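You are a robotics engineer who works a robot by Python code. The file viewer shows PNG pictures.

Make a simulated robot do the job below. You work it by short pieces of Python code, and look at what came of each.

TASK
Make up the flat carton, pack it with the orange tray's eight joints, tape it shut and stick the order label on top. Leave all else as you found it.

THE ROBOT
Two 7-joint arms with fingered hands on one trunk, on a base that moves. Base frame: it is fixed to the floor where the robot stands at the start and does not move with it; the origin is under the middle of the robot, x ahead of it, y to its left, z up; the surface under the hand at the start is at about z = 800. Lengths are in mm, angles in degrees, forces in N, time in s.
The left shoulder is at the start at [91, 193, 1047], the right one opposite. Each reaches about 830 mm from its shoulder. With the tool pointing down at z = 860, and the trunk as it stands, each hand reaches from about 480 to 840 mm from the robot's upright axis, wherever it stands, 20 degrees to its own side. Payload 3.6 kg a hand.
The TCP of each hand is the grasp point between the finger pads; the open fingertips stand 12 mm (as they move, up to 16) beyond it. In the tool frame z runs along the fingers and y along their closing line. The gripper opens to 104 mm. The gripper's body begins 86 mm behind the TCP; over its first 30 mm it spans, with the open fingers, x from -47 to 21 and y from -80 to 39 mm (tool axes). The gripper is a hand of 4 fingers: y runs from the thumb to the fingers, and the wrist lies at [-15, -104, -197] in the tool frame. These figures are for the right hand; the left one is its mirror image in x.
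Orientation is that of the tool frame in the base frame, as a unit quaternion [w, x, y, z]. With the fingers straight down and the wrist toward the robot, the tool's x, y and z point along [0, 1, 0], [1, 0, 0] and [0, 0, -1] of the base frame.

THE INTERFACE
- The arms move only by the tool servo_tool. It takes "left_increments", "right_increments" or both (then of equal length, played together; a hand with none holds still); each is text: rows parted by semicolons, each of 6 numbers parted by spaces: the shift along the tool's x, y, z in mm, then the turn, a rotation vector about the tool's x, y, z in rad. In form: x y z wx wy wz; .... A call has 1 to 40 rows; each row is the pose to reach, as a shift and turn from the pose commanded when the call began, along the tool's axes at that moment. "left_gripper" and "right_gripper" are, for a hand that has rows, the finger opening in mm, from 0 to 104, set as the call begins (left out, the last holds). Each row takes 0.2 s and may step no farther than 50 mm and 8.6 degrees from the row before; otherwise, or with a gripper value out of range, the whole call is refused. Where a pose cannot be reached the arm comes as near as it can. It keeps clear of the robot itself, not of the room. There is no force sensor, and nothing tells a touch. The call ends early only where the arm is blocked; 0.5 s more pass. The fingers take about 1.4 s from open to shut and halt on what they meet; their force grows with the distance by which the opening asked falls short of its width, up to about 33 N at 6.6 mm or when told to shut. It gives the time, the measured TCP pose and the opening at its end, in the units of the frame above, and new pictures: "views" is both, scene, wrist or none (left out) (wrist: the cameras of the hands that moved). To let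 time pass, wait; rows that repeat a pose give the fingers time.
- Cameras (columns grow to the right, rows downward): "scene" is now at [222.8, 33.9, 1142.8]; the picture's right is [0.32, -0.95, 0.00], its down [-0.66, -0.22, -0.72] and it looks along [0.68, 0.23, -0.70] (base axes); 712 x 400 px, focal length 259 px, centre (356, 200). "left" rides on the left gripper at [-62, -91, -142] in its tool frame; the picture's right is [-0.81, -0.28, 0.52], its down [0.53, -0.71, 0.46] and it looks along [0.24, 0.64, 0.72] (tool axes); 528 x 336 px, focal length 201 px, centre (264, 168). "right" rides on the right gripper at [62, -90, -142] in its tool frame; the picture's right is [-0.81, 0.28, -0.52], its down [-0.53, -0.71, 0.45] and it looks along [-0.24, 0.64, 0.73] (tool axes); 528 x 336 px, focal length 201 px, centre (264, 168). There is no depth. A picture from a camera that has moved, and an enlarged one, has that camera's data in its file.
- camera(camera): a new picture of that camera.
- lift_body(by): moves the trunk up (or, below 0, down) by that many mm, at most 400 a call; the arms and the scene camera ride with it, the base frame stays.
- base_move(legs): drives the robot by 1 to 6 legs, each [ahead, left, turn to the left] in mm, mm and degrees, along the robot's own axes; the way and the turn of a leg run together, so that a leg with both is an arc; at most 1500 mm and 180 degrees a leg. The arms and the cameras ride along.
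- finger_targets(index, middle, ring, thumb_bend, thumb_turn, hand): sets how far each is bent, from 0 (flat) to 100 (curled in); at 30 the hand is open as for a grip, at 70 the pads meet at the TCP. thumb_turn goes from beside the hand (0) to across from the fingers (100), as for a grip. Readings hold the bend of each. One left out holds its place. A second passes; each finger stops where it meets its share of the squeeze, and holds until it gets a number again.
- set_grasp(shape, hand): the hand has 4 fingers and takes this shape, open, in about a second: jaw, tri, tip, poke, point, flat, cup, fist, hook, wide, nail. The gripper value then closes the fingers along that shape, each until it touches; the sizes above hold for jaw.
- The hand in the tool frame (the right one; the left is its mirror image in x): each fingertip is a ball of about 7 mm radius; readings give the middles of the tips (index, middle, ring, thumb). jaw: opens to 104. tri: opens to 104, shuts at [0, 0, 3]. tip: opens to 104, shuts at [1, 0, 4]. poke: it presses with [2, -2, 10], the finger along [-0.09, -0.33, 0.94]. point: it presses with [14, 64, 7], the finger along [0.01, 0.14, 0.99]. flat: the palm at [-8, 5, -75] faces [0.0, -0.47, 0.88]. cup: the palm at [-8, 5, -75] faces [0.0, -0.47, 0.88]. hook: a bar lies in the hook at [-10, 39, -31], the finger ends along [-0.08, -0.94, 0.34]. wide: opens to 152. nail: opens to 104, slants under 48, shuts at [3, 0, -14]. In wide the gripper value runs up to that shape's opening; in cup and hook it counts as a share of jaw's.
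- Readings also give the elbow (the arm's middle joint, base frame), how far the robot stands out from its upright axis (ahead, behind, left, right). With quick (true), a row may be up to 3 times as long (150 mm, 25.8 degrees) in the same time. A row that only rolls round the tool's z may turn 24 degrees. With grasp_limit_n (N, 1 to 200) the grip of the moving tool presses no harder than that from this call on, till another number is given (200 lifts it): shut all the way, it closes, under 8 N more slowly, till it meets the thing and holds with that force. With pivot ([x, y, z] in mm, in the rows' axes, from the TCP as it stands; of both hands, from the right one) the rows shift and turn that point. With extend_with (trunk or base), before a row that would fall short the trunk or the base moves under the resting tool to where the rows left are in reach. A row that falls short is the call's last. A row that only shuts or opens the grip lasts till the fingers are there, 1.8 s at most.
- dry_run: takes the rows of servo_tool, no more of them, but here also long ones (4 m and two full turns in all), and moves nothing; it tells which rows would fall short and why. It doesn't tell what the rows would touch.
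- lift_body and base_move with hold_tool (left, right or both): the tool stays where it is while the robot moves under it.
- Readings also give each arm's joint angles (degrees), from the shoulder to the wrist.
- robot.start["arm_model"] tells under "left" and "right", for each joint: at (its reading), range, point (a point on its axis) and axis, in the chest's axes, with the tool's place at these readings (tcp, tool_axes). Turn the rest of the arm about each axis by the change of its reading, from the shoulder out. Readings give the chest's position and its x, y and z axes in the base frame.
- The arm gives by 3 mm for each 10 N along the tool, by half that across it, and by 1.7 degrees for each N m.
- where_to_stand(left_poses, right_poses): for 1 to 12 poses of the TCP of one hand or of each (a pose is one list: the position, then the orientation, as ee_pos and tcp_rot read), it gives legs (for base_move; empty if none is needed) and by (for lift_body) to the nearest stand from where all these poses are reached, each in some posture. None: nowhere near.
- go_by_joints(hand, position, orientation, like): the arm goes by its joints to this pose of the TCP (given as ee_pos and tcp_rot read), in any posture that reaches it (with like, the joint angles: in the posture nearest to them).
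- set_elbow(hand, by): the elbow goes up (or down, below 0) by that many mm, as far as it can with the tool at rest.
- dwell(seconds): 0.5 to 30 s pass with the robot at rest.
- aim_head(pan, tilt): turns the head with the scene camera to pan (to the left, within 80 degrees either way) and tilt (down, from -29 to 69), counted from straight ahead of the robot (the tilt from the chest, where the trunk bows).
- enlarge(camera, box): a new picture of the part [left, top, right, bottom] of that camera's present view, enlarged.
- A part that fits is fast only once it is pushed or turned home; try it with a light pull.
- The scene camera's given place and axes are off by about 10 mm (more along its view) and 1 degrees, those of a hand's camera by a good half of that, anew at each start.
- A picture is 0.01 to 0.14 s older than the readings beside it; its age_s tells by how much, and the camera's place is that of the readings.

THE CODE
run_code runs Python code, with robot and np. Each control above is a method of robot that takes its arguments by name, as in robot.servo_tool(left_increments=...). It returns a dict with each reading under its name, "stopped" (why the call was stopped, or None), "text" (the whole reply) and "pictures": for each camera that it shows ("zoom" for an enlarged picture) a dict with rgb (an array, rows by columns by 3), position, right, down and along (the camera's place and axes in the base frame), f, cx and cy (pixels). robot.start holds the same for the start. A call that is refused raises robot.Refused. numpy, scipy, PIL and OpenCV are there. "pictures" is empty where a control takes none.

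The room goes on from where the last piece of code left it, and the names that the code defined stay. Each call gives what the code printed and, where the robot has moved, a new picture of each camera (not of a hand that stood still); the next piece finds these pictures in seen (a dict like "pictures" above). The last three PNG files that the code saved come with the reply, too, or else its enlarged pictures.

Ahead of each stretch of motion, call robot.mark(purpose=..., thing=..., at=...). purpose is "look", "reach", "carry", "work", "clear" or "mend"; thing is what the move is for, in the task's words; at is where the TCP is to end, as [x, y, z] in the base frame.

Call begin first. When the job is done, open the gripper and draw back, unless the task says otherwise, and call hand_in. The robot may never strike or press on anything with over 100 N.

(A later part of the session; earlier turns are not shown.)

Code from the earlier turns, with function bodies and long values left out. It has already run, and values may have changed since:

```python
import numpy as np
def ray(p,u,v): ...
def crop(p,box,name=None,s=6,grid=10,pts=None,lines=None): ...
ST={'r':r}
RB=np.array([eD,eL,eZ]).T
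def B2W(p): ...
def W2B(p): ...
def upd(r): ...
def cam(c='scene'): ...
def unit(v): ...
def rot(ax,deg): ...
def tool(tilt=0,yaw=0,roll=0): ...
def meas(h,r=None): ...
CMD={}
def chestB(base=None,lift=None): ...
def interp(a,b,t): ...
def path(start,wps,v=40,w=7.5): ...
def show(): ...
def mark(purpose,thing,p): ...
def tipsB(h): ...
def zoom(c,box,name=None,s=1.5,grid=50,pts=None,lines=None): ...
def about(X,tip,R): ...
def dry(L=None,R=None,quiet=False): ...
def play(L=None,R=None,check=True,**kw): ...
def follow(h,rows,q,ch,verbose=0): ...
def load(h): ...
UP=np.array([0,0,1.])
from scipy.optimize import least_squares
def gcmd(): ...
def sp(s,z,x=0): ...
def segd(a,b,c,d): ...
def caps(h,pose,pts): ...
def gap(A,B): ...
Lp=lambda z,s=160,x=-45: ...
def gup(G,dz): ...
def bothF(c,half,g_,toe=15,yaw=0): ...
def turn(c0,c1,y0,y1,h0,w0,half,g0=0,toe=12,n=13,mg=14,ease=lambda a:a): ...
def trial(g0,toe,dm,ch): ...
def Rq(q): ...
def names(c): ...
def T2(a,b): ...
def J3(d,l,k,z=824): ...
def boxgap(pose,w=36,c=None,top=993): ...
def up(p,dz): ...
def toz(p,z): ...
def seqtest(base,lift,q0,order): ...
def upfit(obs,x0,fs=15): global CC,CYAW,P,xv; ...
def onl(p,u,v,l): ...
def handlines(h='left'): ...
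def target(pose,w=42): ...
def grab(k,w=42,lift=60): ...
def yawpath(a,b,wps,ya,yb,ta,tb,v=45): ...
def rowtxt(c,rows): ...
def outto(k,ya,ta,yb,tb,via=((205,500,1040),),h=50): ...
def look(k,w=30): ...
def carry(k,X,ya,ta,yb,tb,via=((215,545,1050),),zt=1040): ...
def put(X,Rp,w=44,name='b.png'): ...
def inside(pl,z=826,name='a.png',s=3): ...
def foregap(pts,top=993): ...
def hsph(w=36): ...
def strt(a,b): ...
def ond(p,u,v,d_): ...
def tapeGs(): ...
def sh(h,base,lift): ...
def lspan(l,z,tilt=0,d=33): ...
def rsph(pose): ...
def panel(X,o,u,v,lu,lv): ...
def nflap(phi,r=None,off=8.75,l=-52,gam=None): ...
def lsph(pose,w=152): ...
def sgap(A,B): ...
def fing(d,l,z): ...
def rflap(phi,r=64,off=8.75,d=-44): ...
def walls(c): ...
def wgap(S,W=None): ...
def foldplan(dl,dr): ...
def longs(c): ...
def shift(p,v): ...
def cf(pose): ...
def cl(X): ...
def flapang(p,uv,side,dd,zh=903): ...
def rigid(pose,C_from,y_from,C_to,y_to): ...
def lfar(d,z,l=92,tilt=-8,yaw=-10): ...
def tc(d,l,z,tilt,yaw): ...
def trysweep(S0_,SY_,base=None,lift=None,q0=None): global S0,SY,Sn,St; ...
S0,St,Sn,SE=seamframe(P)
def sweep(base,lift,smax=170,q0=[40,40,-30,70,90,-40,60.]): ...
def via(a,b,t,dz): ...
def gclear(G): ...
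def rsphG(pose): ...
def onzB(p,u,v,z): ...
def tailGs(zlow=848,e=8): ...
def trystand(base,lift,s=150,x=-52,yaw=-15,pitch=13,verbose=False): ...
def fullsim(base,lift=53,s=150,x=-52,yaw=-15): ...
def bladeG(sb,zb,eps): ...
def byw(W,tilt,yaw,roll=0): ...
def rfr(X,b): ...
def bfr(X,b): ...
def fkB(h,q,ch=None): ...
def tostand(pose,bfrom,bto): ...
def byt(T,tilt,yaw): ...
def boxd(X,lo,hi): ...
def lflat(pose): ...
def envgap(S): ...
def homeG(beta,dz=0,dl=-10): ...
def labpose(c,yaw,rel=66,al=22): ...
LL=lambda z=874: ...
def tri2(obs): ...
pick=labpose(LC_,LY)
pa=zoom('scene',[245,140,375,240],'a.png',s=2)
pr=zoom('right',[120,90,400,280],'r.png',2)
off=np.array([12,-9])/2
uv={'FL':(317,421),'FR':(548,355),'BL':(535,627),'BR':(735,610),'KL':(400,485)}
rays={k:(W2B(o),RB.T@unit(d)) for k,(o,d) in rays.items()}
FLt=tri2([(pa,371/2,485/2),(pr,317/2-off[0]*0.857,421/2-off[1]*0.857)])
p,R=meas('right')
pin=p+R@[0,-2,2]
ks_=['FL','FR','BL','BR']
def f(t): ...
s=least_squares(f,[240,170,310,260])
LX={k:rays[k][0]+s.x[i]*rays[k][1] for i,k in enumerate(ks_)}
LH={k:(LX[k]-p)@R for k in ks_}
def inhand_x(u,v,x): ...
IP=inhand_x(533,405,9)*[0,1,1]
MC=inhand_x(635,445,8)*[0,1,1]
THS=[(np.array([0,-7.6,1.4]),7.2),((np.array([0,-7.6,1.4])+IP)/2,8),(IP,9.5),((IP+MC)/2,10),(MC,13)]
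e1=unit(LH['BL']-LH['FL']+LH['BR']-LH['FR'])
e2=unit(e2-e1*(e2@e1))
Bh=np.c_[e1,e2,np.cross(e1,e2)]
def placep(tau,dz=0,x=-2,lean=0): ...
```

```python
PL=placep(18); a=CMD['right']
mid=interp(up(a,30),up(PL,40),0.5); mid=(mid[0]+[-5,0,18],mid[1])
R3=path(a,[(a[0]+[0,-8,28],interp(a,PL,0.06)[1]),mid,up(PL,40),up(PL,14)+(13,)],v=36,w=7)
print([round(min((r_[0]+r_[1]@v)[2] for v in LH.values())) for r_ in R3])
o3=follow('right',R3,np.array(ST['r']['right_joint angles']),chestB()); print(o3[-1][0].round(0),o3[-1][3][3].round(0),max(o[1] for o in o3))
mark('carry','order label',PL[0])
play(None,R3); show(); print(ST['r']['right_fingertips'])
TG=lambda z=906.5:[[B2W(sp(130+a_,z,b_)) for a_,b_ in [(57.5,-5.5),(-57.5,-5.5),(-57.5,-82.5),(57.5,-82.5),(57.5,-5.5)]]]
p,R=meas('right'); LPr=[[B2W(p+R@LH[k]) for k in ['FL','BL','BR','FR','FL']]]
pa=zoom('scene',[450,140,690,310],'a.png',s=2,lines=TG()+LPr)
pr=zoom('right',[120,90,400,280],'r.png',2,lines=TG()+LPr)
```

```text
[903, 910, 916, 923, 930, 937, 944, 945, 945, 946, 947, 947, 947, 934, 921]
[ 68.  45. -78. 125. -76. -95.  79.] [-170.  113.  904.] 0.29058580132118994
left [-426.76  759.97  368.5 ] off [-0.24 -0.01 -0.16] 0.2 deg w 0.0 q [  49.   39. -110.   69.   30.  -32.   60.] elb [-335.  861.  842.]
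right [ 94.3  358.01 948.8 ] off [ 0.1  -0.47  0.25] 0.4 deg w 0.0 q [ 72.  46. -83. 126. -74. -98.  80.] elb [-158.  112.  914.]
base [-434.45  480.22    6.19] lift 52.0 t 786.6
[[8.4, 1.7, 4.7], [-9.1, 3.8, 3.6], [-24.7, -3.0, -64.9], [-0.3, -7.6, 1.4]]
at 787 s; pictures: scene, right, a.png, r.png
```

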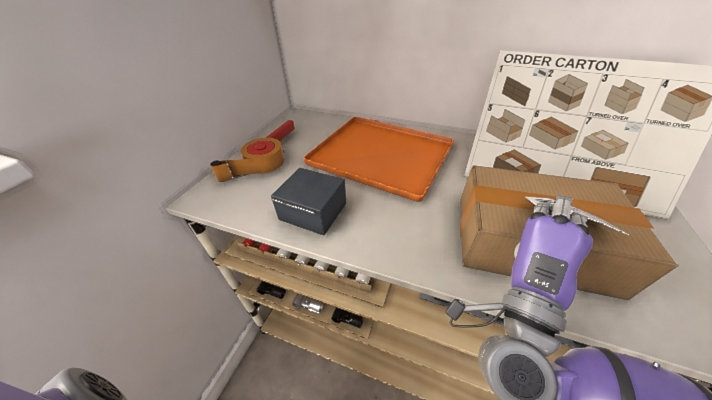

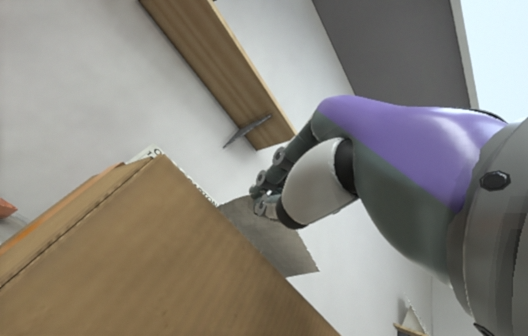

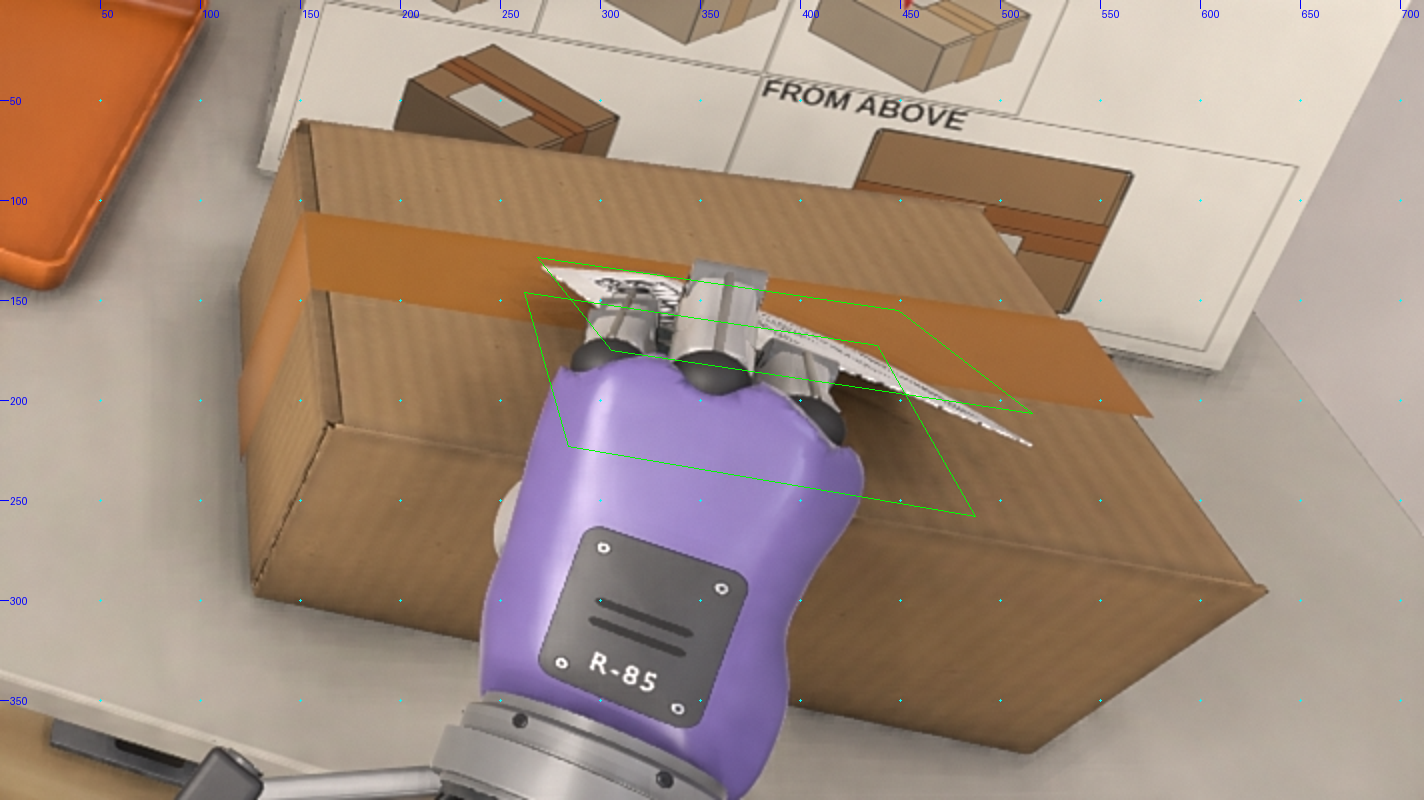

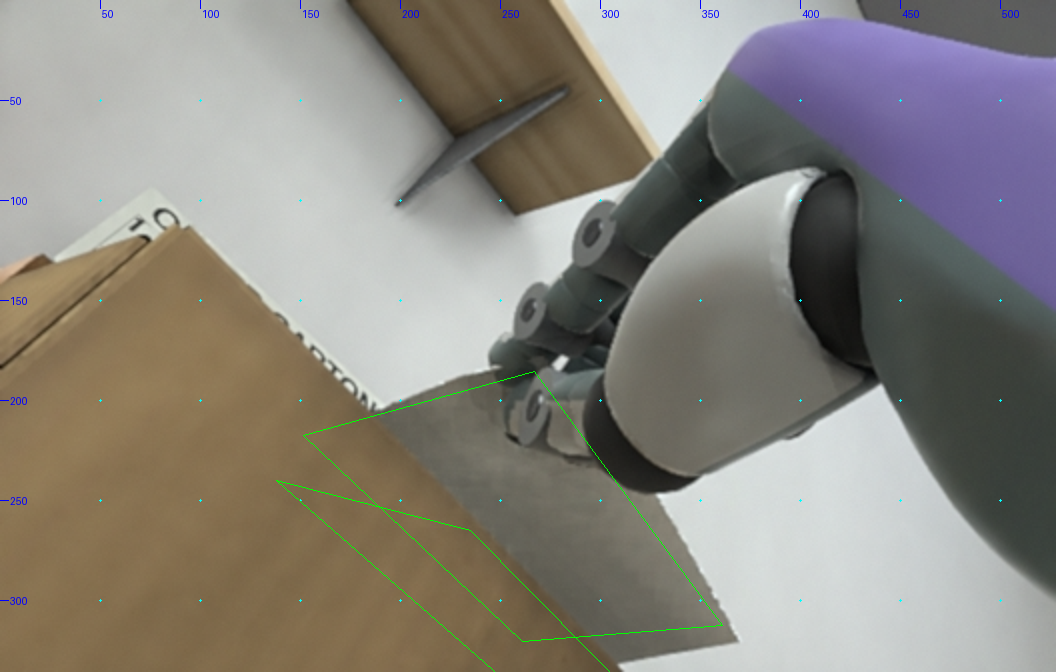

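```python
play(None,path(CMD['right'],[PL],v=5)); show(); print(load('right'),ST['r']['right_fingertips'],cl(tipsB('right')).round(0).tolist())
p,R=meas('right'); LPr=[[B2W(p+R@LH[k]) for k in ['FL','BL','BR','FR','FL']]]
pa=zoom('scene',[490,170,650,270],'a.png',s=2,lines=TG())
pr=zoom('right',[160,130,380,290],'r.png',2)
```

```text
left [-426.61  760.13  368.5 ] off [-0.08  0.15 -0.16] 0.2 deg w 0.0 q [  49.   39. -110.   69.   30.  -32.   60.] elb [-335.  861.  842.]
right [ 94.47 357.86 936.  ] off [ 0.17 -0.58  0.48] 0.2 deg w 0.0 q [ 71.  46. -83. 123. -75. -98.  82.] elb [-163.  113.  913.]
base [-434.45  480.22    6.19] lift 52.0 t 787.5
[0.04 0.1  0.05] [[8.4, 1.7, 4.7], [-10.2, 3.0, 4.1], [-24.7, -3.0, -64.9], [-0.3, -7.6, 1.4]] [[-61.0, 53.0, 936.0], [-68.0, 36.0, 940.0], [-138.0, 50.0, 945.0], [-69.0, 45.0, 928.0]]
at 788 s; pictures: scene, right, a.png, r.png
```

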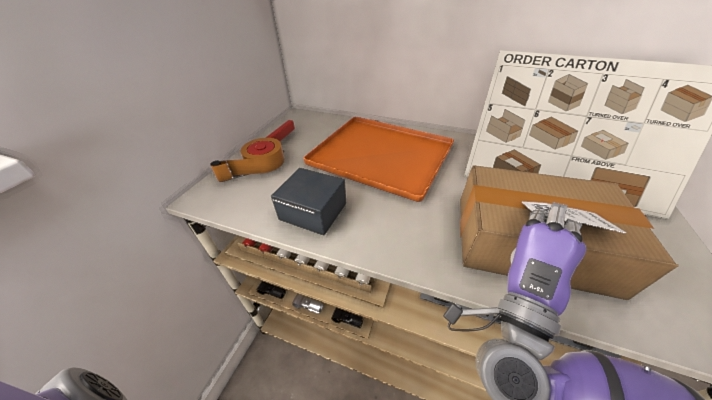

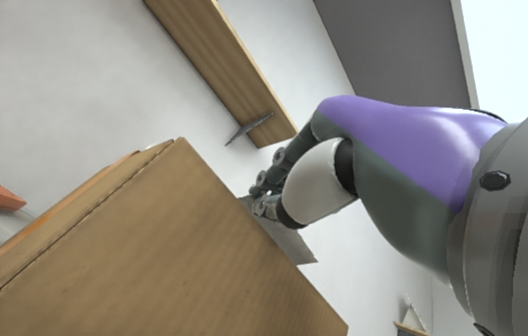

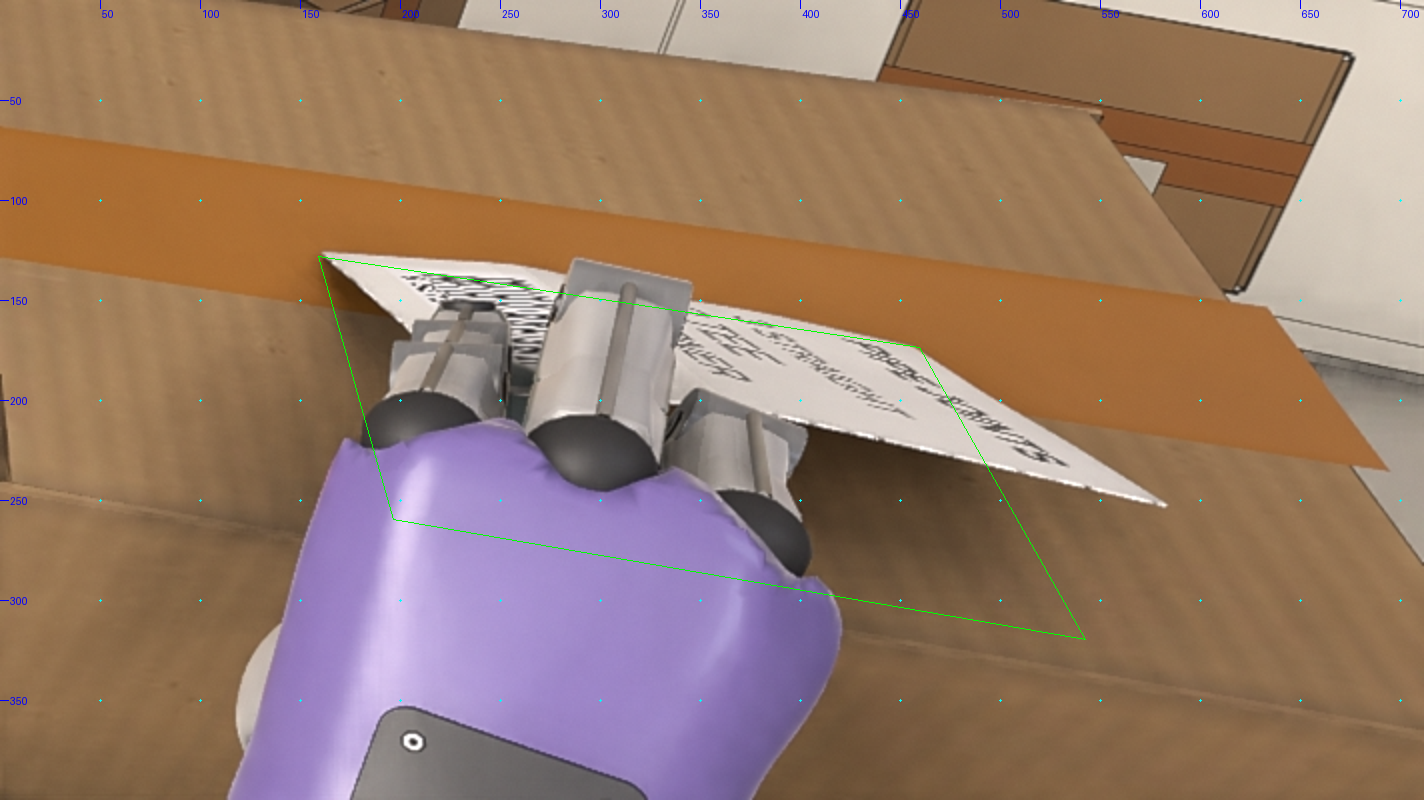

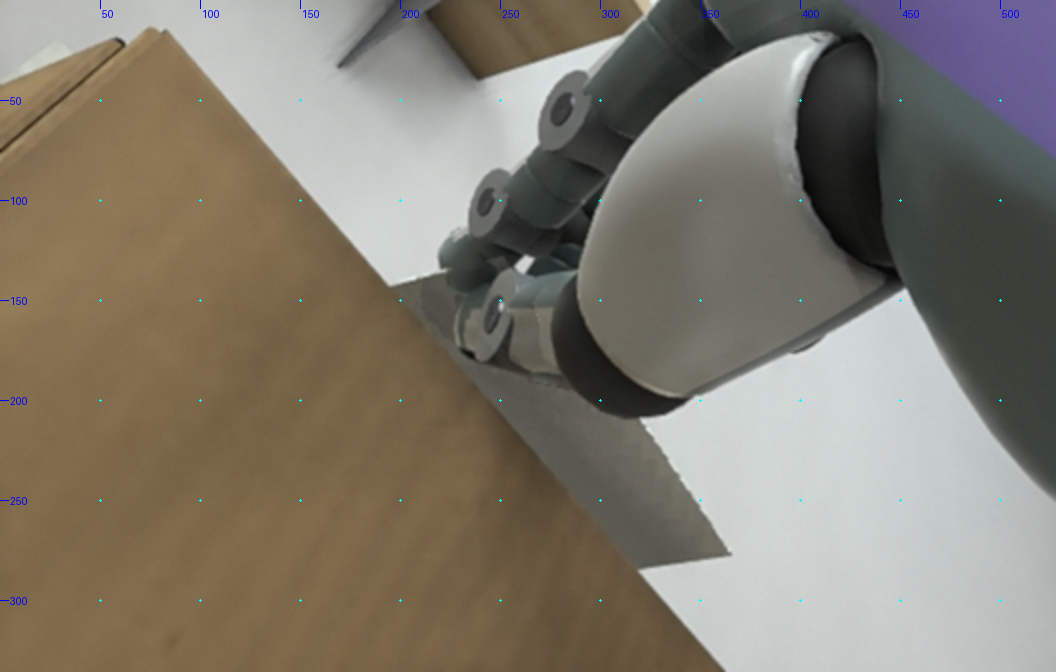

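```python
import inspect
show()
```

```text
left [-426.61  760.13  368.5 ] off [-0.08  0.15 -0.16] 0.2 deg w 0.0 q [  49.   39. -110.   69.   30.  -32.   60.] elb [-335.  861.  842.]
right [ 94.47 357.86 936.  ] off [ 0.17 -0.58  0.48] 0.2 deg w 0.0 q [ 71.  46. -83. 123. -75. -98.  82.] elb [-163.  113.  913.]
base [-434.45  480.22    6.19] lift 52.0 t 787.5
at 788 s; pictures: none, as the robot has not moved
```

```python
zs=zoom('scene',[470,150,680,290],'a.png',1.3,50,lines=TG())
pr=cam('right'); crop(pr,(0,0,528,336),'b.png',2,50,lines=TG())
ps=cam('scene'); crop(ps,(0,0,712,400),'c.png',1.6,50)
print(cl(tipsB('right')))
print({k:v for k,v in ST['r'].items() if 'right' in k and 'pict' not in k})
```

```text
[[ -61.03   52.82  935.77]
 [ -68.34   36.18  939.99]
 [-137.61   49.69  945.12]
 [ -68.95   45.32  928.42]]
{'right_ee_pos': [518.6, -268.1, 936.0], 'right_tcp_rot': [0.615, 0.648, 0.378, 0.24], 'right_grip_width': 0.0, 'right_shape': 'tri', 'right_bend': [70.0, 71.0, 100.0, 69.0, 100.0], 'right_fingertips': [[8.4, 1.7, 4.7], [-10.2, 3.0, 4.1], [-24.7, -3.0, -64.9], [-0.3, -7.6, 1.4]], 'right_joint angles': [71.3, 45.9, -83.1, 123.4, -75.2, -98.4, 81.9], 'right_elbow': [193.7, -411.3, 912.9], "right joints allow a turn about the tool's z of": [160.0, -80.0]}
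at 788 s; pictures: a.png, b.png, c.png
```

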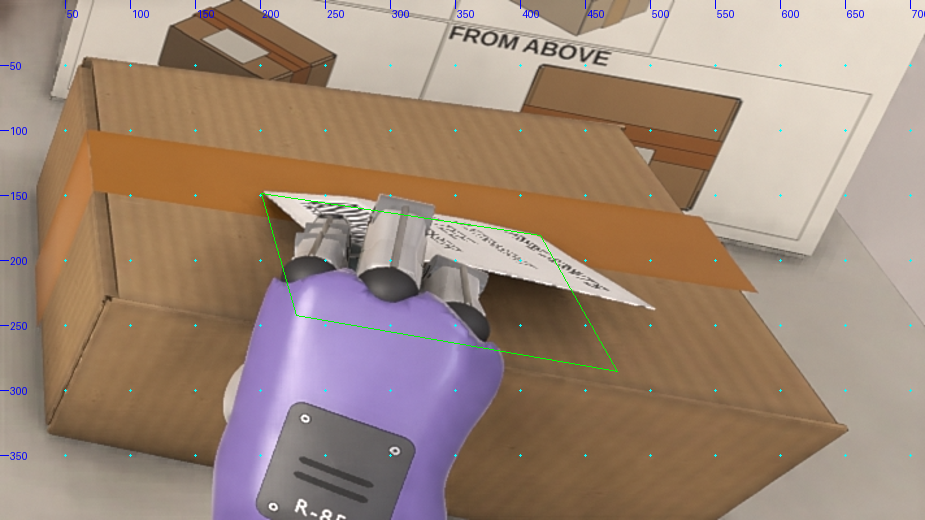

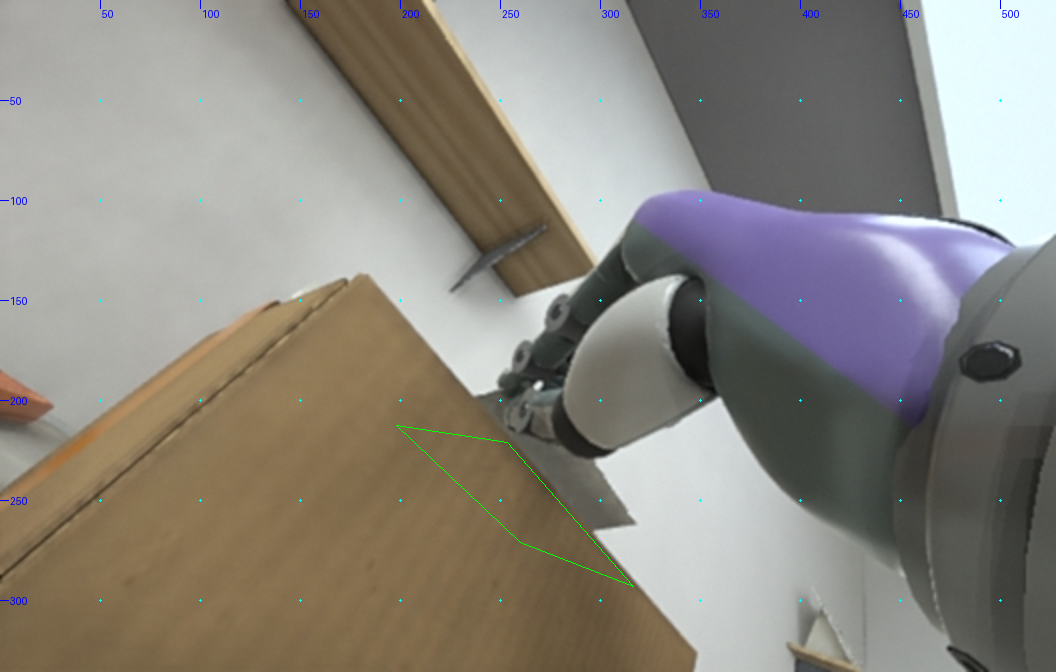

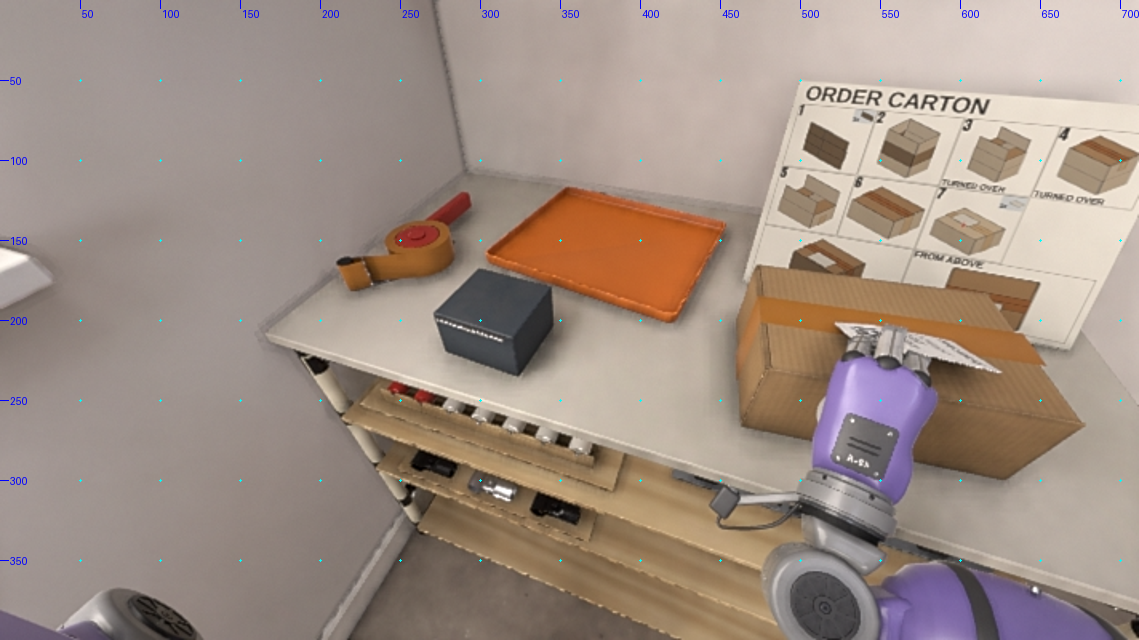

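```python
PW=shift(CMD['right'],-Sn*36)
mark('clear','order label',PW[0])
upd(robot.finger_targets(index=56,middle=56,hand='right'))
print(cl(tipsB('right')))
zs=zoom('scene',[470,150,680,290],'a.png',1.3,50,lines=TG())
```

```text
[[ -56.99   54.25  944.61]
 [ -65.78   38.02  948.95]
 [-137.46   49.61  945.3 ]
 [ -68.8    45.15  928.62]]
at 789 s; pictures: scene, right, a.png
```

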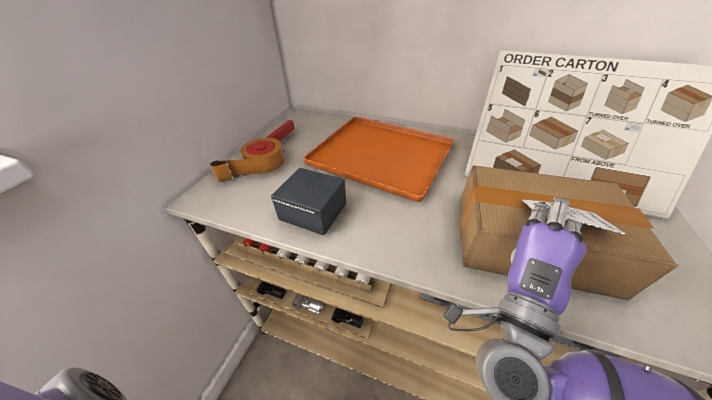

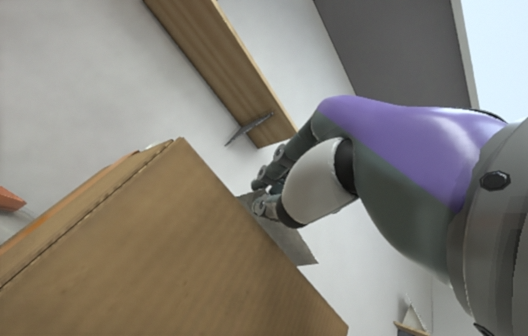

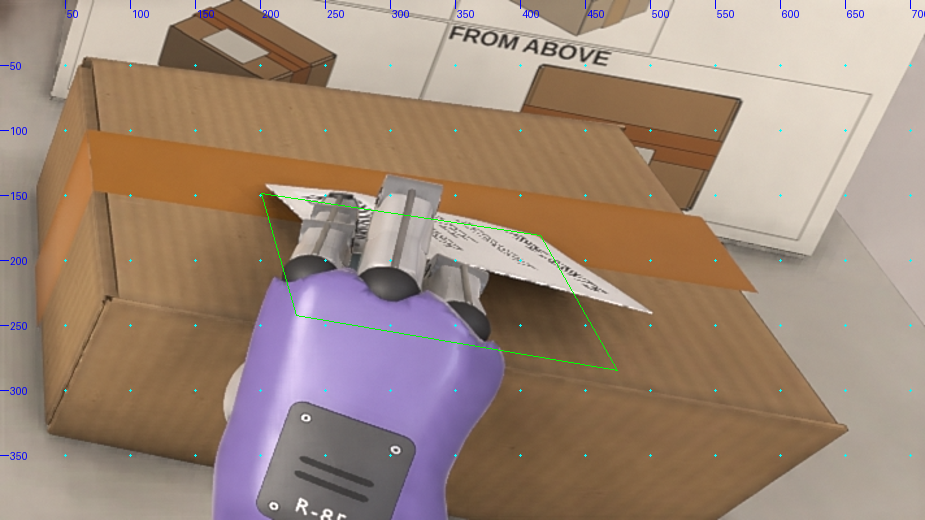

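```python
play(R=path(CMD['right'],[PW],v=9))
show()
zs=zoom('scene',[470,150,680,290],'a.png',1.3,50,lines=TG())
```

```text
left [-426.61  760.13  368.5 ] off [-0.08  0.15 -0.16] 0.2 deg w 0.0 q [  49.   39. -110.   69.   30.  -32.   60.] elb [-335.  861.  842.]
right [ 59.11 354.8  936.2 ] off [ 0.69 -0.56  0.68] 0.3 deg w 16.3 q [  66.   47.  -83.  129.  -80. -100.   78.] elb [-180.  110.  903.]
base [-434.45  480.22    6.19] lift 52.0 t 790.1
at 790 s; pictures: scene, right, a.png
```

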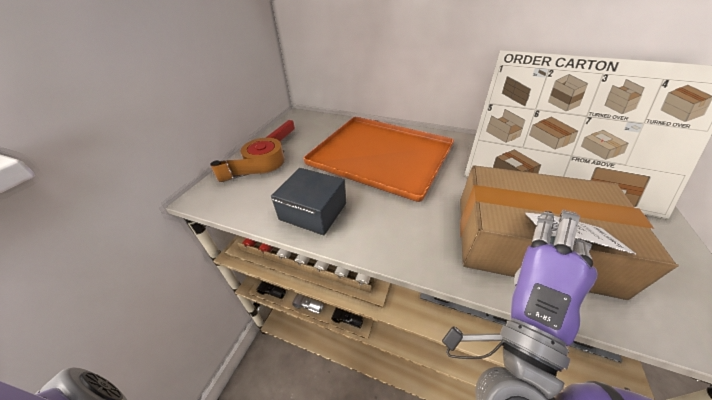

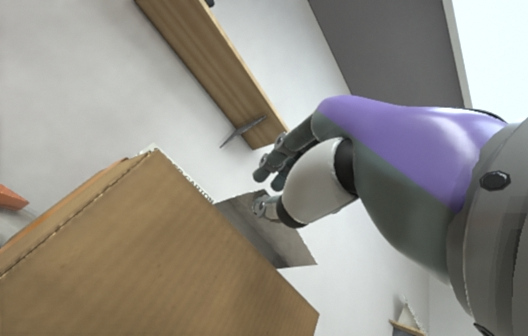

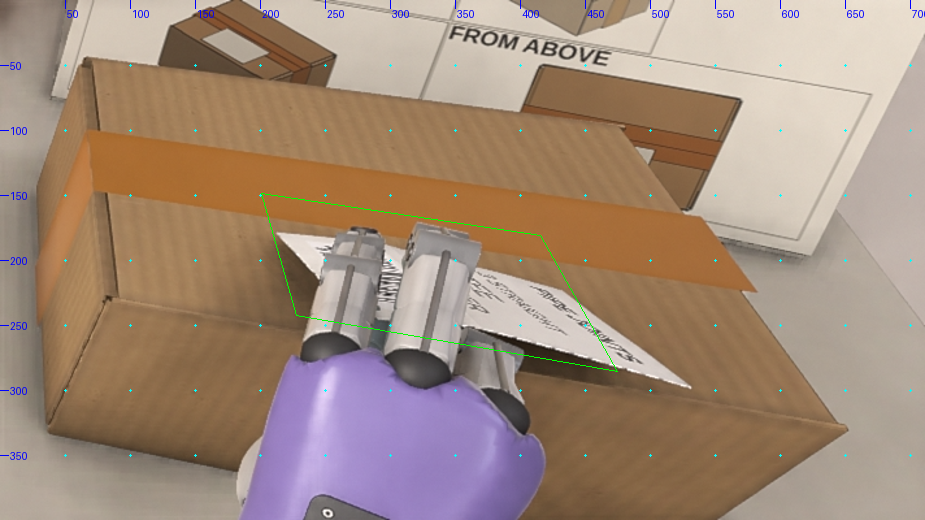

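```python
import linecache
mark('mend','order label',PL[0])
play(R=[CMD['right']],gr=0); show(); print(ST['r']['right_fingertips'])
p,R=meas('right'); LPr=[[B2W(p+R@LH[k]) for k in ['FL','BL','BR','FR','FL']]]
pa=zoom('scene',[500,190,660,280],'a.png',s=2,lines=TG()+LPr)
pr=zoom('right',[170,150,350,290],'r.png',2,lines=LPr)
print({k:v.round(1) for k,v in LH.items()})
print(pa['rgb'].shape,pr['rgb'].shape)
```

```text
left [-426.64  760.22  368.5 ] off [-0.12  0.25 -0.16] 0.2 deg w 0.0 q [  49.   39. -110.   69.   30.  -32.   60.] elb [-335.  861.  842.]
right [ 59.   354.23 936.1 ] off [-0.17 -0.37  0.36] 0.3 deg w 3.2 q [  66.   47.  -83.  129.  -80. -100.   78.] elb [-180.  110.  903.]
base [-434.45  480.22    6.19] lift 52.0 t 790.8
[[9.0, 2.6, 3.4], [-8.9, 12.1, 3.7], [-24.9, -7.1, -55.5], [0.3, -12.1, 2.6]]
{'FL': array([ 39.2, -14.9,  60.9]), 'FR': array([ 9. , -4.2, -9.8]), 'BL': array([-66.6, -25.6, 105.4]), 'BR': array([-93.8, -14.9,  36.5])}
(400, 712, 3) (336, 528, 3)
at 791 s; pictures: scene, right, a.png, r.png
```

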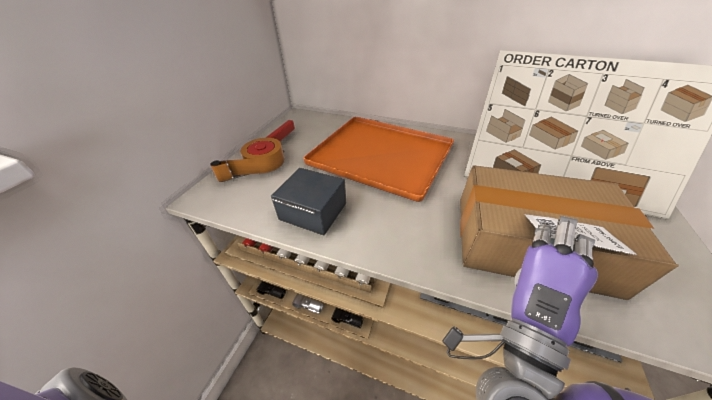

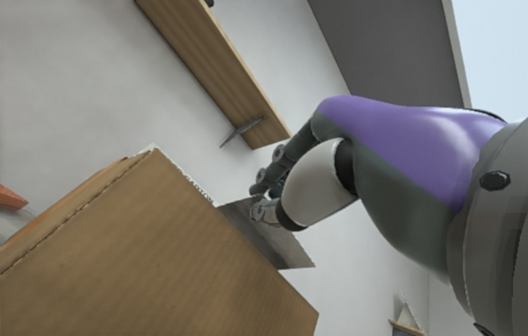

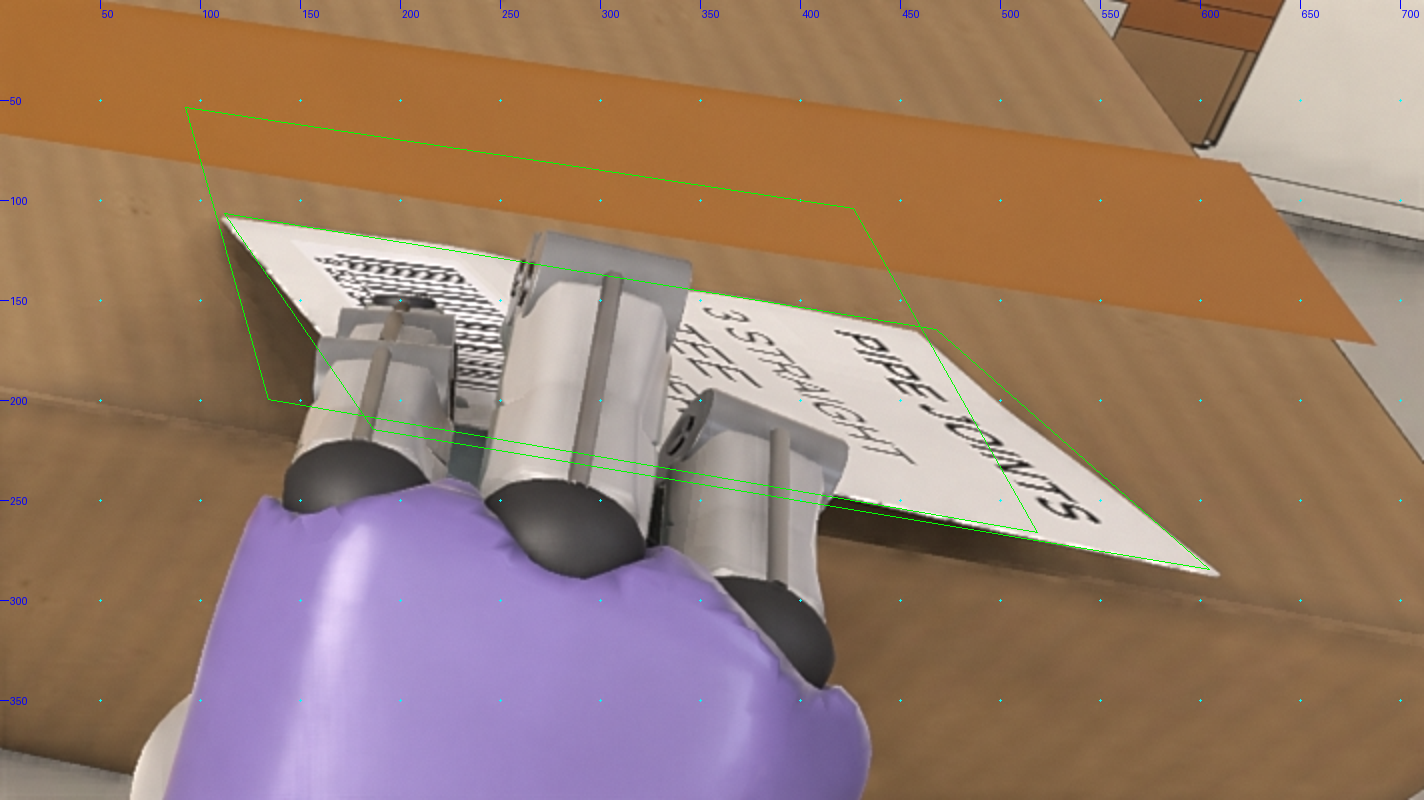

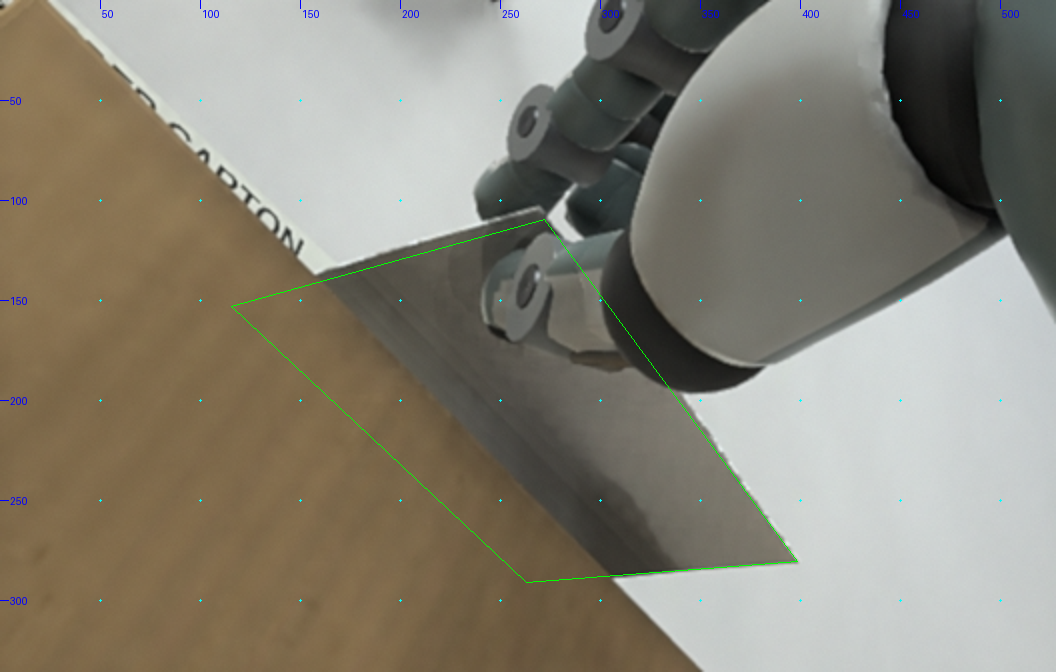

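```python
r=robot.camera(camera='scene'); print(r.get('right_fingertips'),r.get('right_bend'),r.get('time_s'))
PK=np.array([-2,-2,10.]); FD=np.array([0.09,-0.33,0.94]); PKC=PK-7*FD   # ball centre of the poke finger
def poke(X,tilt=33,yaw=-72):   # X = lowest point of the ball
    return about(np.array(X,float)+[0,0,7],PKC,tool(tilt,yaw))
def lpoke(pose):
    p,R=pose; S=[(PKC,7.5),(PKC-25*FD,9),(PKC-50*FD,10),(np.array([25,25,-35.]),16),(np.array([25,0,-45.]),16),(np.array([0,-40,-65.]),16),(np.array([10,10,-78.]),30),(np.array([10,-35,-115.]),32),(np.array([15,-70,-152.]),33),(np.array([-64,-97,-149.]),20)]
    return [(p+R@v,r_) for v,r_ in S]
pinX=sp(130+40,909,-15)
qL=np.array(ST['r']['left_joint angles']); qR=np.array(ST['r']['right_joint angles'])
aL=CMD['left']
print(aL[1].round(2))
def byp(T,tilt,yaw): return about(np.array(T,float),PKC,tool(tilt,yaw))
Lw=[byp([-270,740,450],-25,-15),byp([-130,680,640],0,-35),byp([-70,600,830],22,-52),byp([30,490,945],33,-64),poke(pinX+[-6,22,32])]
Lr=path(aL,Lw,v=48,w=8.2); ol=follow('left',Lr,qL,chestB())
o_=follow('right',[PL],qR,chestB())
for p_,o in list(zip(Lr,ol))[::2]+[(Lr[-1],ol[-1])]:
    print('tip',(p_[0]+p_[1]@PKC).round(0),envgap(lpoke(p_)),'err %.0f'%o[1],o[0].round(0),'elb',o[3][3].round(0),'wr',o[3][5].round(0),'gap',round(gap(caps('left',p_,o[3]),caps('right',PL,o_[0][3]))))
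print(len(Lr)); dry(Lr,None)
```

```text
None None None
[[ 0.23  0.62 -0.75]
 [ 0.97 -0.15  0.18]
 [-0.   -0.77 -0.64]]
tip [-390.  753.  387.] (532, 295, 397) err 0 [  50.   45. -106.   79.   21.  -35.   63.] elb [-336.  887.  862.] wr [-324.  756.  605.] gap 269
tip [-310.  745.  429.] (480, 228, 332) err 0 [ 51.  53. -98.  93.   9. -38.  67.] elb [-341.  917.  892.] wr [-291.  758.  655.] gap 269
tip [-247.  730.  482.] (434, 176, 274) err 0 [ 53.  59. -94. 105.   3. -39.  66.] elb [-342.  939.  919.] wr [-266.  757.  706.] gap 269
tip [-200.  710.  545.] (370, 139, 224) err 0 [ 57.  64. -91. 117.   3. -39.  60.] elb [-341.  956.  947.] wr [-244.  755.  763.] gap 269
tip [-153.  690.  608.] (310, 99, 159) err 0 [ 63.  69. -89. 125.   6. -37.  53.] elb [-336.  968.  973.] wr [-220.  754.  816.] gap 240
tip [-118.  664.  678.] (261, 68, 107) err 0 [ 70.  72. -87. 133.  13. -33.  46.] elb [-333.  977.  997.] wr [-200.  754.  870.] gap 189
tip [-94. 632. 754.] (221, 47, 91) err 0 [ 78.  75. -85. 139.  24. -28.  37.] elb [-329.  983. 1020.] wr [-184.  751.  925.] gap 133
tip [-70. 600. 830.] (185, 68, 95) err 2 [ 90.  75. -85. 141.  42. -23.  25.] elb [-316.  984. 1038.] wr [-160.  748.  976.] gap 98
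tip [-20. 545. 887.] (116, 81, 119) err 0 [101.  63. -83. 135.  58. -24.  18.] elb [-248.  962. 1035.] wr [-103.  712. 1017.] gap 55
tip [ 30. 490. 945.] (64, 136, 152) err 0 [111.  50. -84. 123.  77. -22.   5.] elb [-185.  926. 1052.] wr [ -41.  675. 1056.] gap 20
tip [ 86. 434. 946.] (33, 138, 180) err 0 [112.  35. -83. 105.  93. -23. -12.] elb [-128.  867. 1047.] wr [  29.  623. 1058.] gap -22
tip [143. 378. 948.] (34, 140, 219) err 0 [109.  19. -76.  83. 107. -32. -33.] elb [ -90.  789. 1028.] wr [  98.  571. 1059.] gap -1
tip [143. 378. 948.] (34, 140, 219) err 0 [109.  19. -76.  83. 107. -32. -33.] elb [ -90.  789. 1028.] wr [  98.  571. 1059.] gap -1
23
every row is in reach
at 791 s; pictures: scene
```

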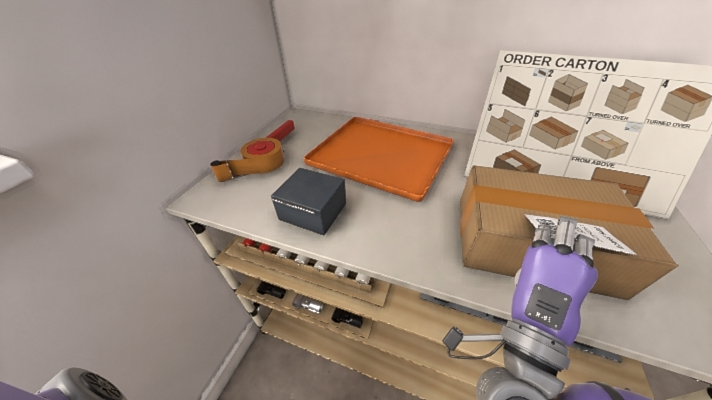

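```python
def rtri(pose):
    p,R=pose; S=[([8,2,4],8),([-10,3,4],8),([0,-8,1],8),([8,25,-12],10),([-10,28,-10],10),([8,32,-40],12),([-12,32,-40],12),([-28,25,-45],12),([0,-30,-25],12),([0,-45,-60],16),([-10,10,-78],30),([-10,-35,-115],32),([-15,-70,-152],33),([64,-97,-149],20),([-15,-104,-197],50)]
    return [(p+R@np.array(v,float),r_) for v,r_ in S]
def sgap(A,B): return round(min(np.linalg.norm(a-b)-r-s for a,r in A for b,s in B))
pinP=poke(pinX,33,-80)
Lw=[byp([-255,735,450],-25,-15),byp([-115,670,630],0,-33),byp([-55,610,815],22,-52),byp([55,545,925],33,-68),byp([132,440,950],33,-78),shift(pinP,[-1,12,24])]
Lr=path(aL,Lw,v=48,w=8.2); ol=follow('left',Lr,qL,chestB())
for p_,o in list(zip(Lr,ol))[::2]+[(Lr[-1],ol[-1])]:
    print('tip',(p_[0]+p_[1]@PKC).round(0),envgap(lpoke(p_)),'err %.0f'%o[1],o[0].round(0),'elb',o[3][3].round(0),'wr',o[3][5].round(0),'gap',sgap(lpoke(p_),rtri(PL)))
print(sgap(lpoke(pinP),rtri(PL)),envgap(lpoke(pinP)[2:]),len(Lr)); dry(Lr+[pinP],None)
```

```text
tip [-395.  753.  383.] (534, 299, 402) err 0 [  50.   44. -107.   78.   23.  -35.   62.] elb [-335.  883.  858.] wr [-324.  755.  599.] gap 421
tip [-325.  744.  416.] (487, 239, 343) err 0 [  51.   50. -100.   89.   14.  -38.   65.] elb [-336.  908.  882.] wr [-292.  754.  641.] gap 377
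tip [-255.  735.  450.] (443, 180, 289) err 0 [ 52.  54. -94.  97.   7. -39.  66.] elb [-336.  923.  899.] wr [-260.  755.  676.] gap 340
tip [-199.  709.  522.] (378, 136, 227) err 0 [ 56.  60. -91. 112.   5. -40.  61.] elb [-334.  945.  930.] wr [-237.  747.  743.] gap 291
tip [-143.  683.  594.] (303, 89, 160) err 0 [ 62.  65. -89. 122.   6. -39.  55.] elb [-327.  958.  956.] wr [-209.  743.  803.] gap 250
tip [-103.  658.  667.] (250, 53, 100) err 0 [ 69.  69. -87. 130.  12. -34.  47.] elb [-322.  970.  983.] wr [-187.  745.  859.] gap 189
tip [-79. 634. 741.] (216, 32, 80) err 0 [ 79.  73. -86. 135.  24. -27.  38.] elb [-320.  979. 1012.] wr [-171.  752.  912.] gap 149
tip [-55. 610. 815.] (186, 49, 77) err 0 [ 92.  74. -88. 137.  44. -20.  22.] elb [-311.  983. 1038.] wr [-147.  757.  962.] gap 125
tip [  0. 577. 870.] (136, 62, 78) err 0 [112.  65. -97. 127.  86. -15. -11.] elb [-254.  968. 1061.] wr [ -77.  747. 1000.] gap 103
tip [ 55. 545. 925.] (99, 116, 110) err 0 [108.  55. -83. 113. 121. -25. -43.] elb [-206.  940. 1047.] wr [  -2.  735. 1036.] gap 125
tip [106. 475. 942.] (39, 133, 149) err 0 [108.  37. -77.  95. 122. -35. -47.] elb [-135.  872. 1035.] wr [  71.  670. 1053.] gap 84
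tip [140. 404. 945.] (32, 136, 193) err 0 [108.  20. -74.  78. 121. -41. -51.] elb [ -93.  796. 1027.] wr [ 119.  601. 1056.] gap 40
tip [148. 368. 940.] (26, 132, 217) err 0 [108.  13. -73.  71. 120. -42. -52.] elb [ -82.  760. 1023.] wr [ 131.  565. 1051.] gap 32
28 (29, 134, 214) 24
every row is in reach
at 791 s; pictures: scene
```

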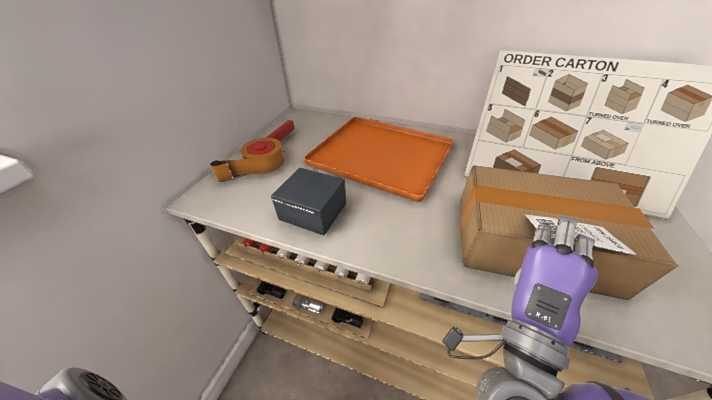

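```python
Lw=[byp([-260,735,450],-25,-15),byp([-128,668,630],0,-33),byp([-68,608,818],22,-52),byp([52,545,927],33,-68),byp([132,440,950],33,-78),shift(pinP,[-1,12,24])]
Lr=path(aL,Lw,v=48,w=8.2); print([min(envgap(lpoke(p_))) for p_ in Lr])
a=CMD['right']; Rr=[a]*3+path(a,[up(a,5)+(5,),up(PL,5)+(12,),PL+(3,)])
mark('mend','order label',pinP[0])
upd(robot.set_grasp(shape='poke',hand='left')); print(ST['r']['left_fingertips'],ST['r']['right_fingertips'],ST['r']['right_grip_width'])
play(Lr,Rr); show(); print(cl(tipsB('left')).round(1),ST['r']['right_fingertips'])
pa=zoom('scene',[480,160,660,270],'a.png',s=2,lines=TG())
pl=cam('left'); crop(pl,(0,0,528,336),'l.png',2,50,lines=TG())
```

```text
[293, 256, 220, 185, 164, 144, 123, 100, 76, 66, 56, 45, 40, 58, 51, 64, 91, 100, 66, 40, 36, 32, 26]
[[-1.7, 4.9, 4.1], [9.1, -4.4, -44.9], [24.2, -6.9, -50.6], [-12.3, 0.1, -38.0]] [[9.3, 1.7, 4.2], [-7.8, 5.9, 2.9], [-24.4, -7.7, -58.7], [-0.3, -8.7, 2.0]] 0.6
left [147.72 369.06 941.8 ] off [-2.12 -1.11 -0.9 ] 0.3 deg w 0.0 q [114.  14. -83.  71. 133. -36. -58.] elb [ -76.  763. 1048.]
right [ 92.48 357.46 934.8 ] off [-1.12 -1.08 -1.42] 0.1 deg w 0.0 q [ 68.  46. -80. 124. -76. -96.  81.] elb [-170.  113.  904.]
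base [-434.45  480.22    6.2 ] lift 52.0 t 797.0
[[-16.8  50.8 939.9]
 [ -9.   83.3 978.8]
 [  6.9  91.4 985.5]
 [-22.9  77.8 973.9]] [[8.3, 1.0, 4.1], [-9.4, 4.7, 4.1], [-25.1, -4.2, -64.8], [0.8, -8.2, 1.8]]
at 797 s; pictures: scene, right, left, a.png, l.png
```

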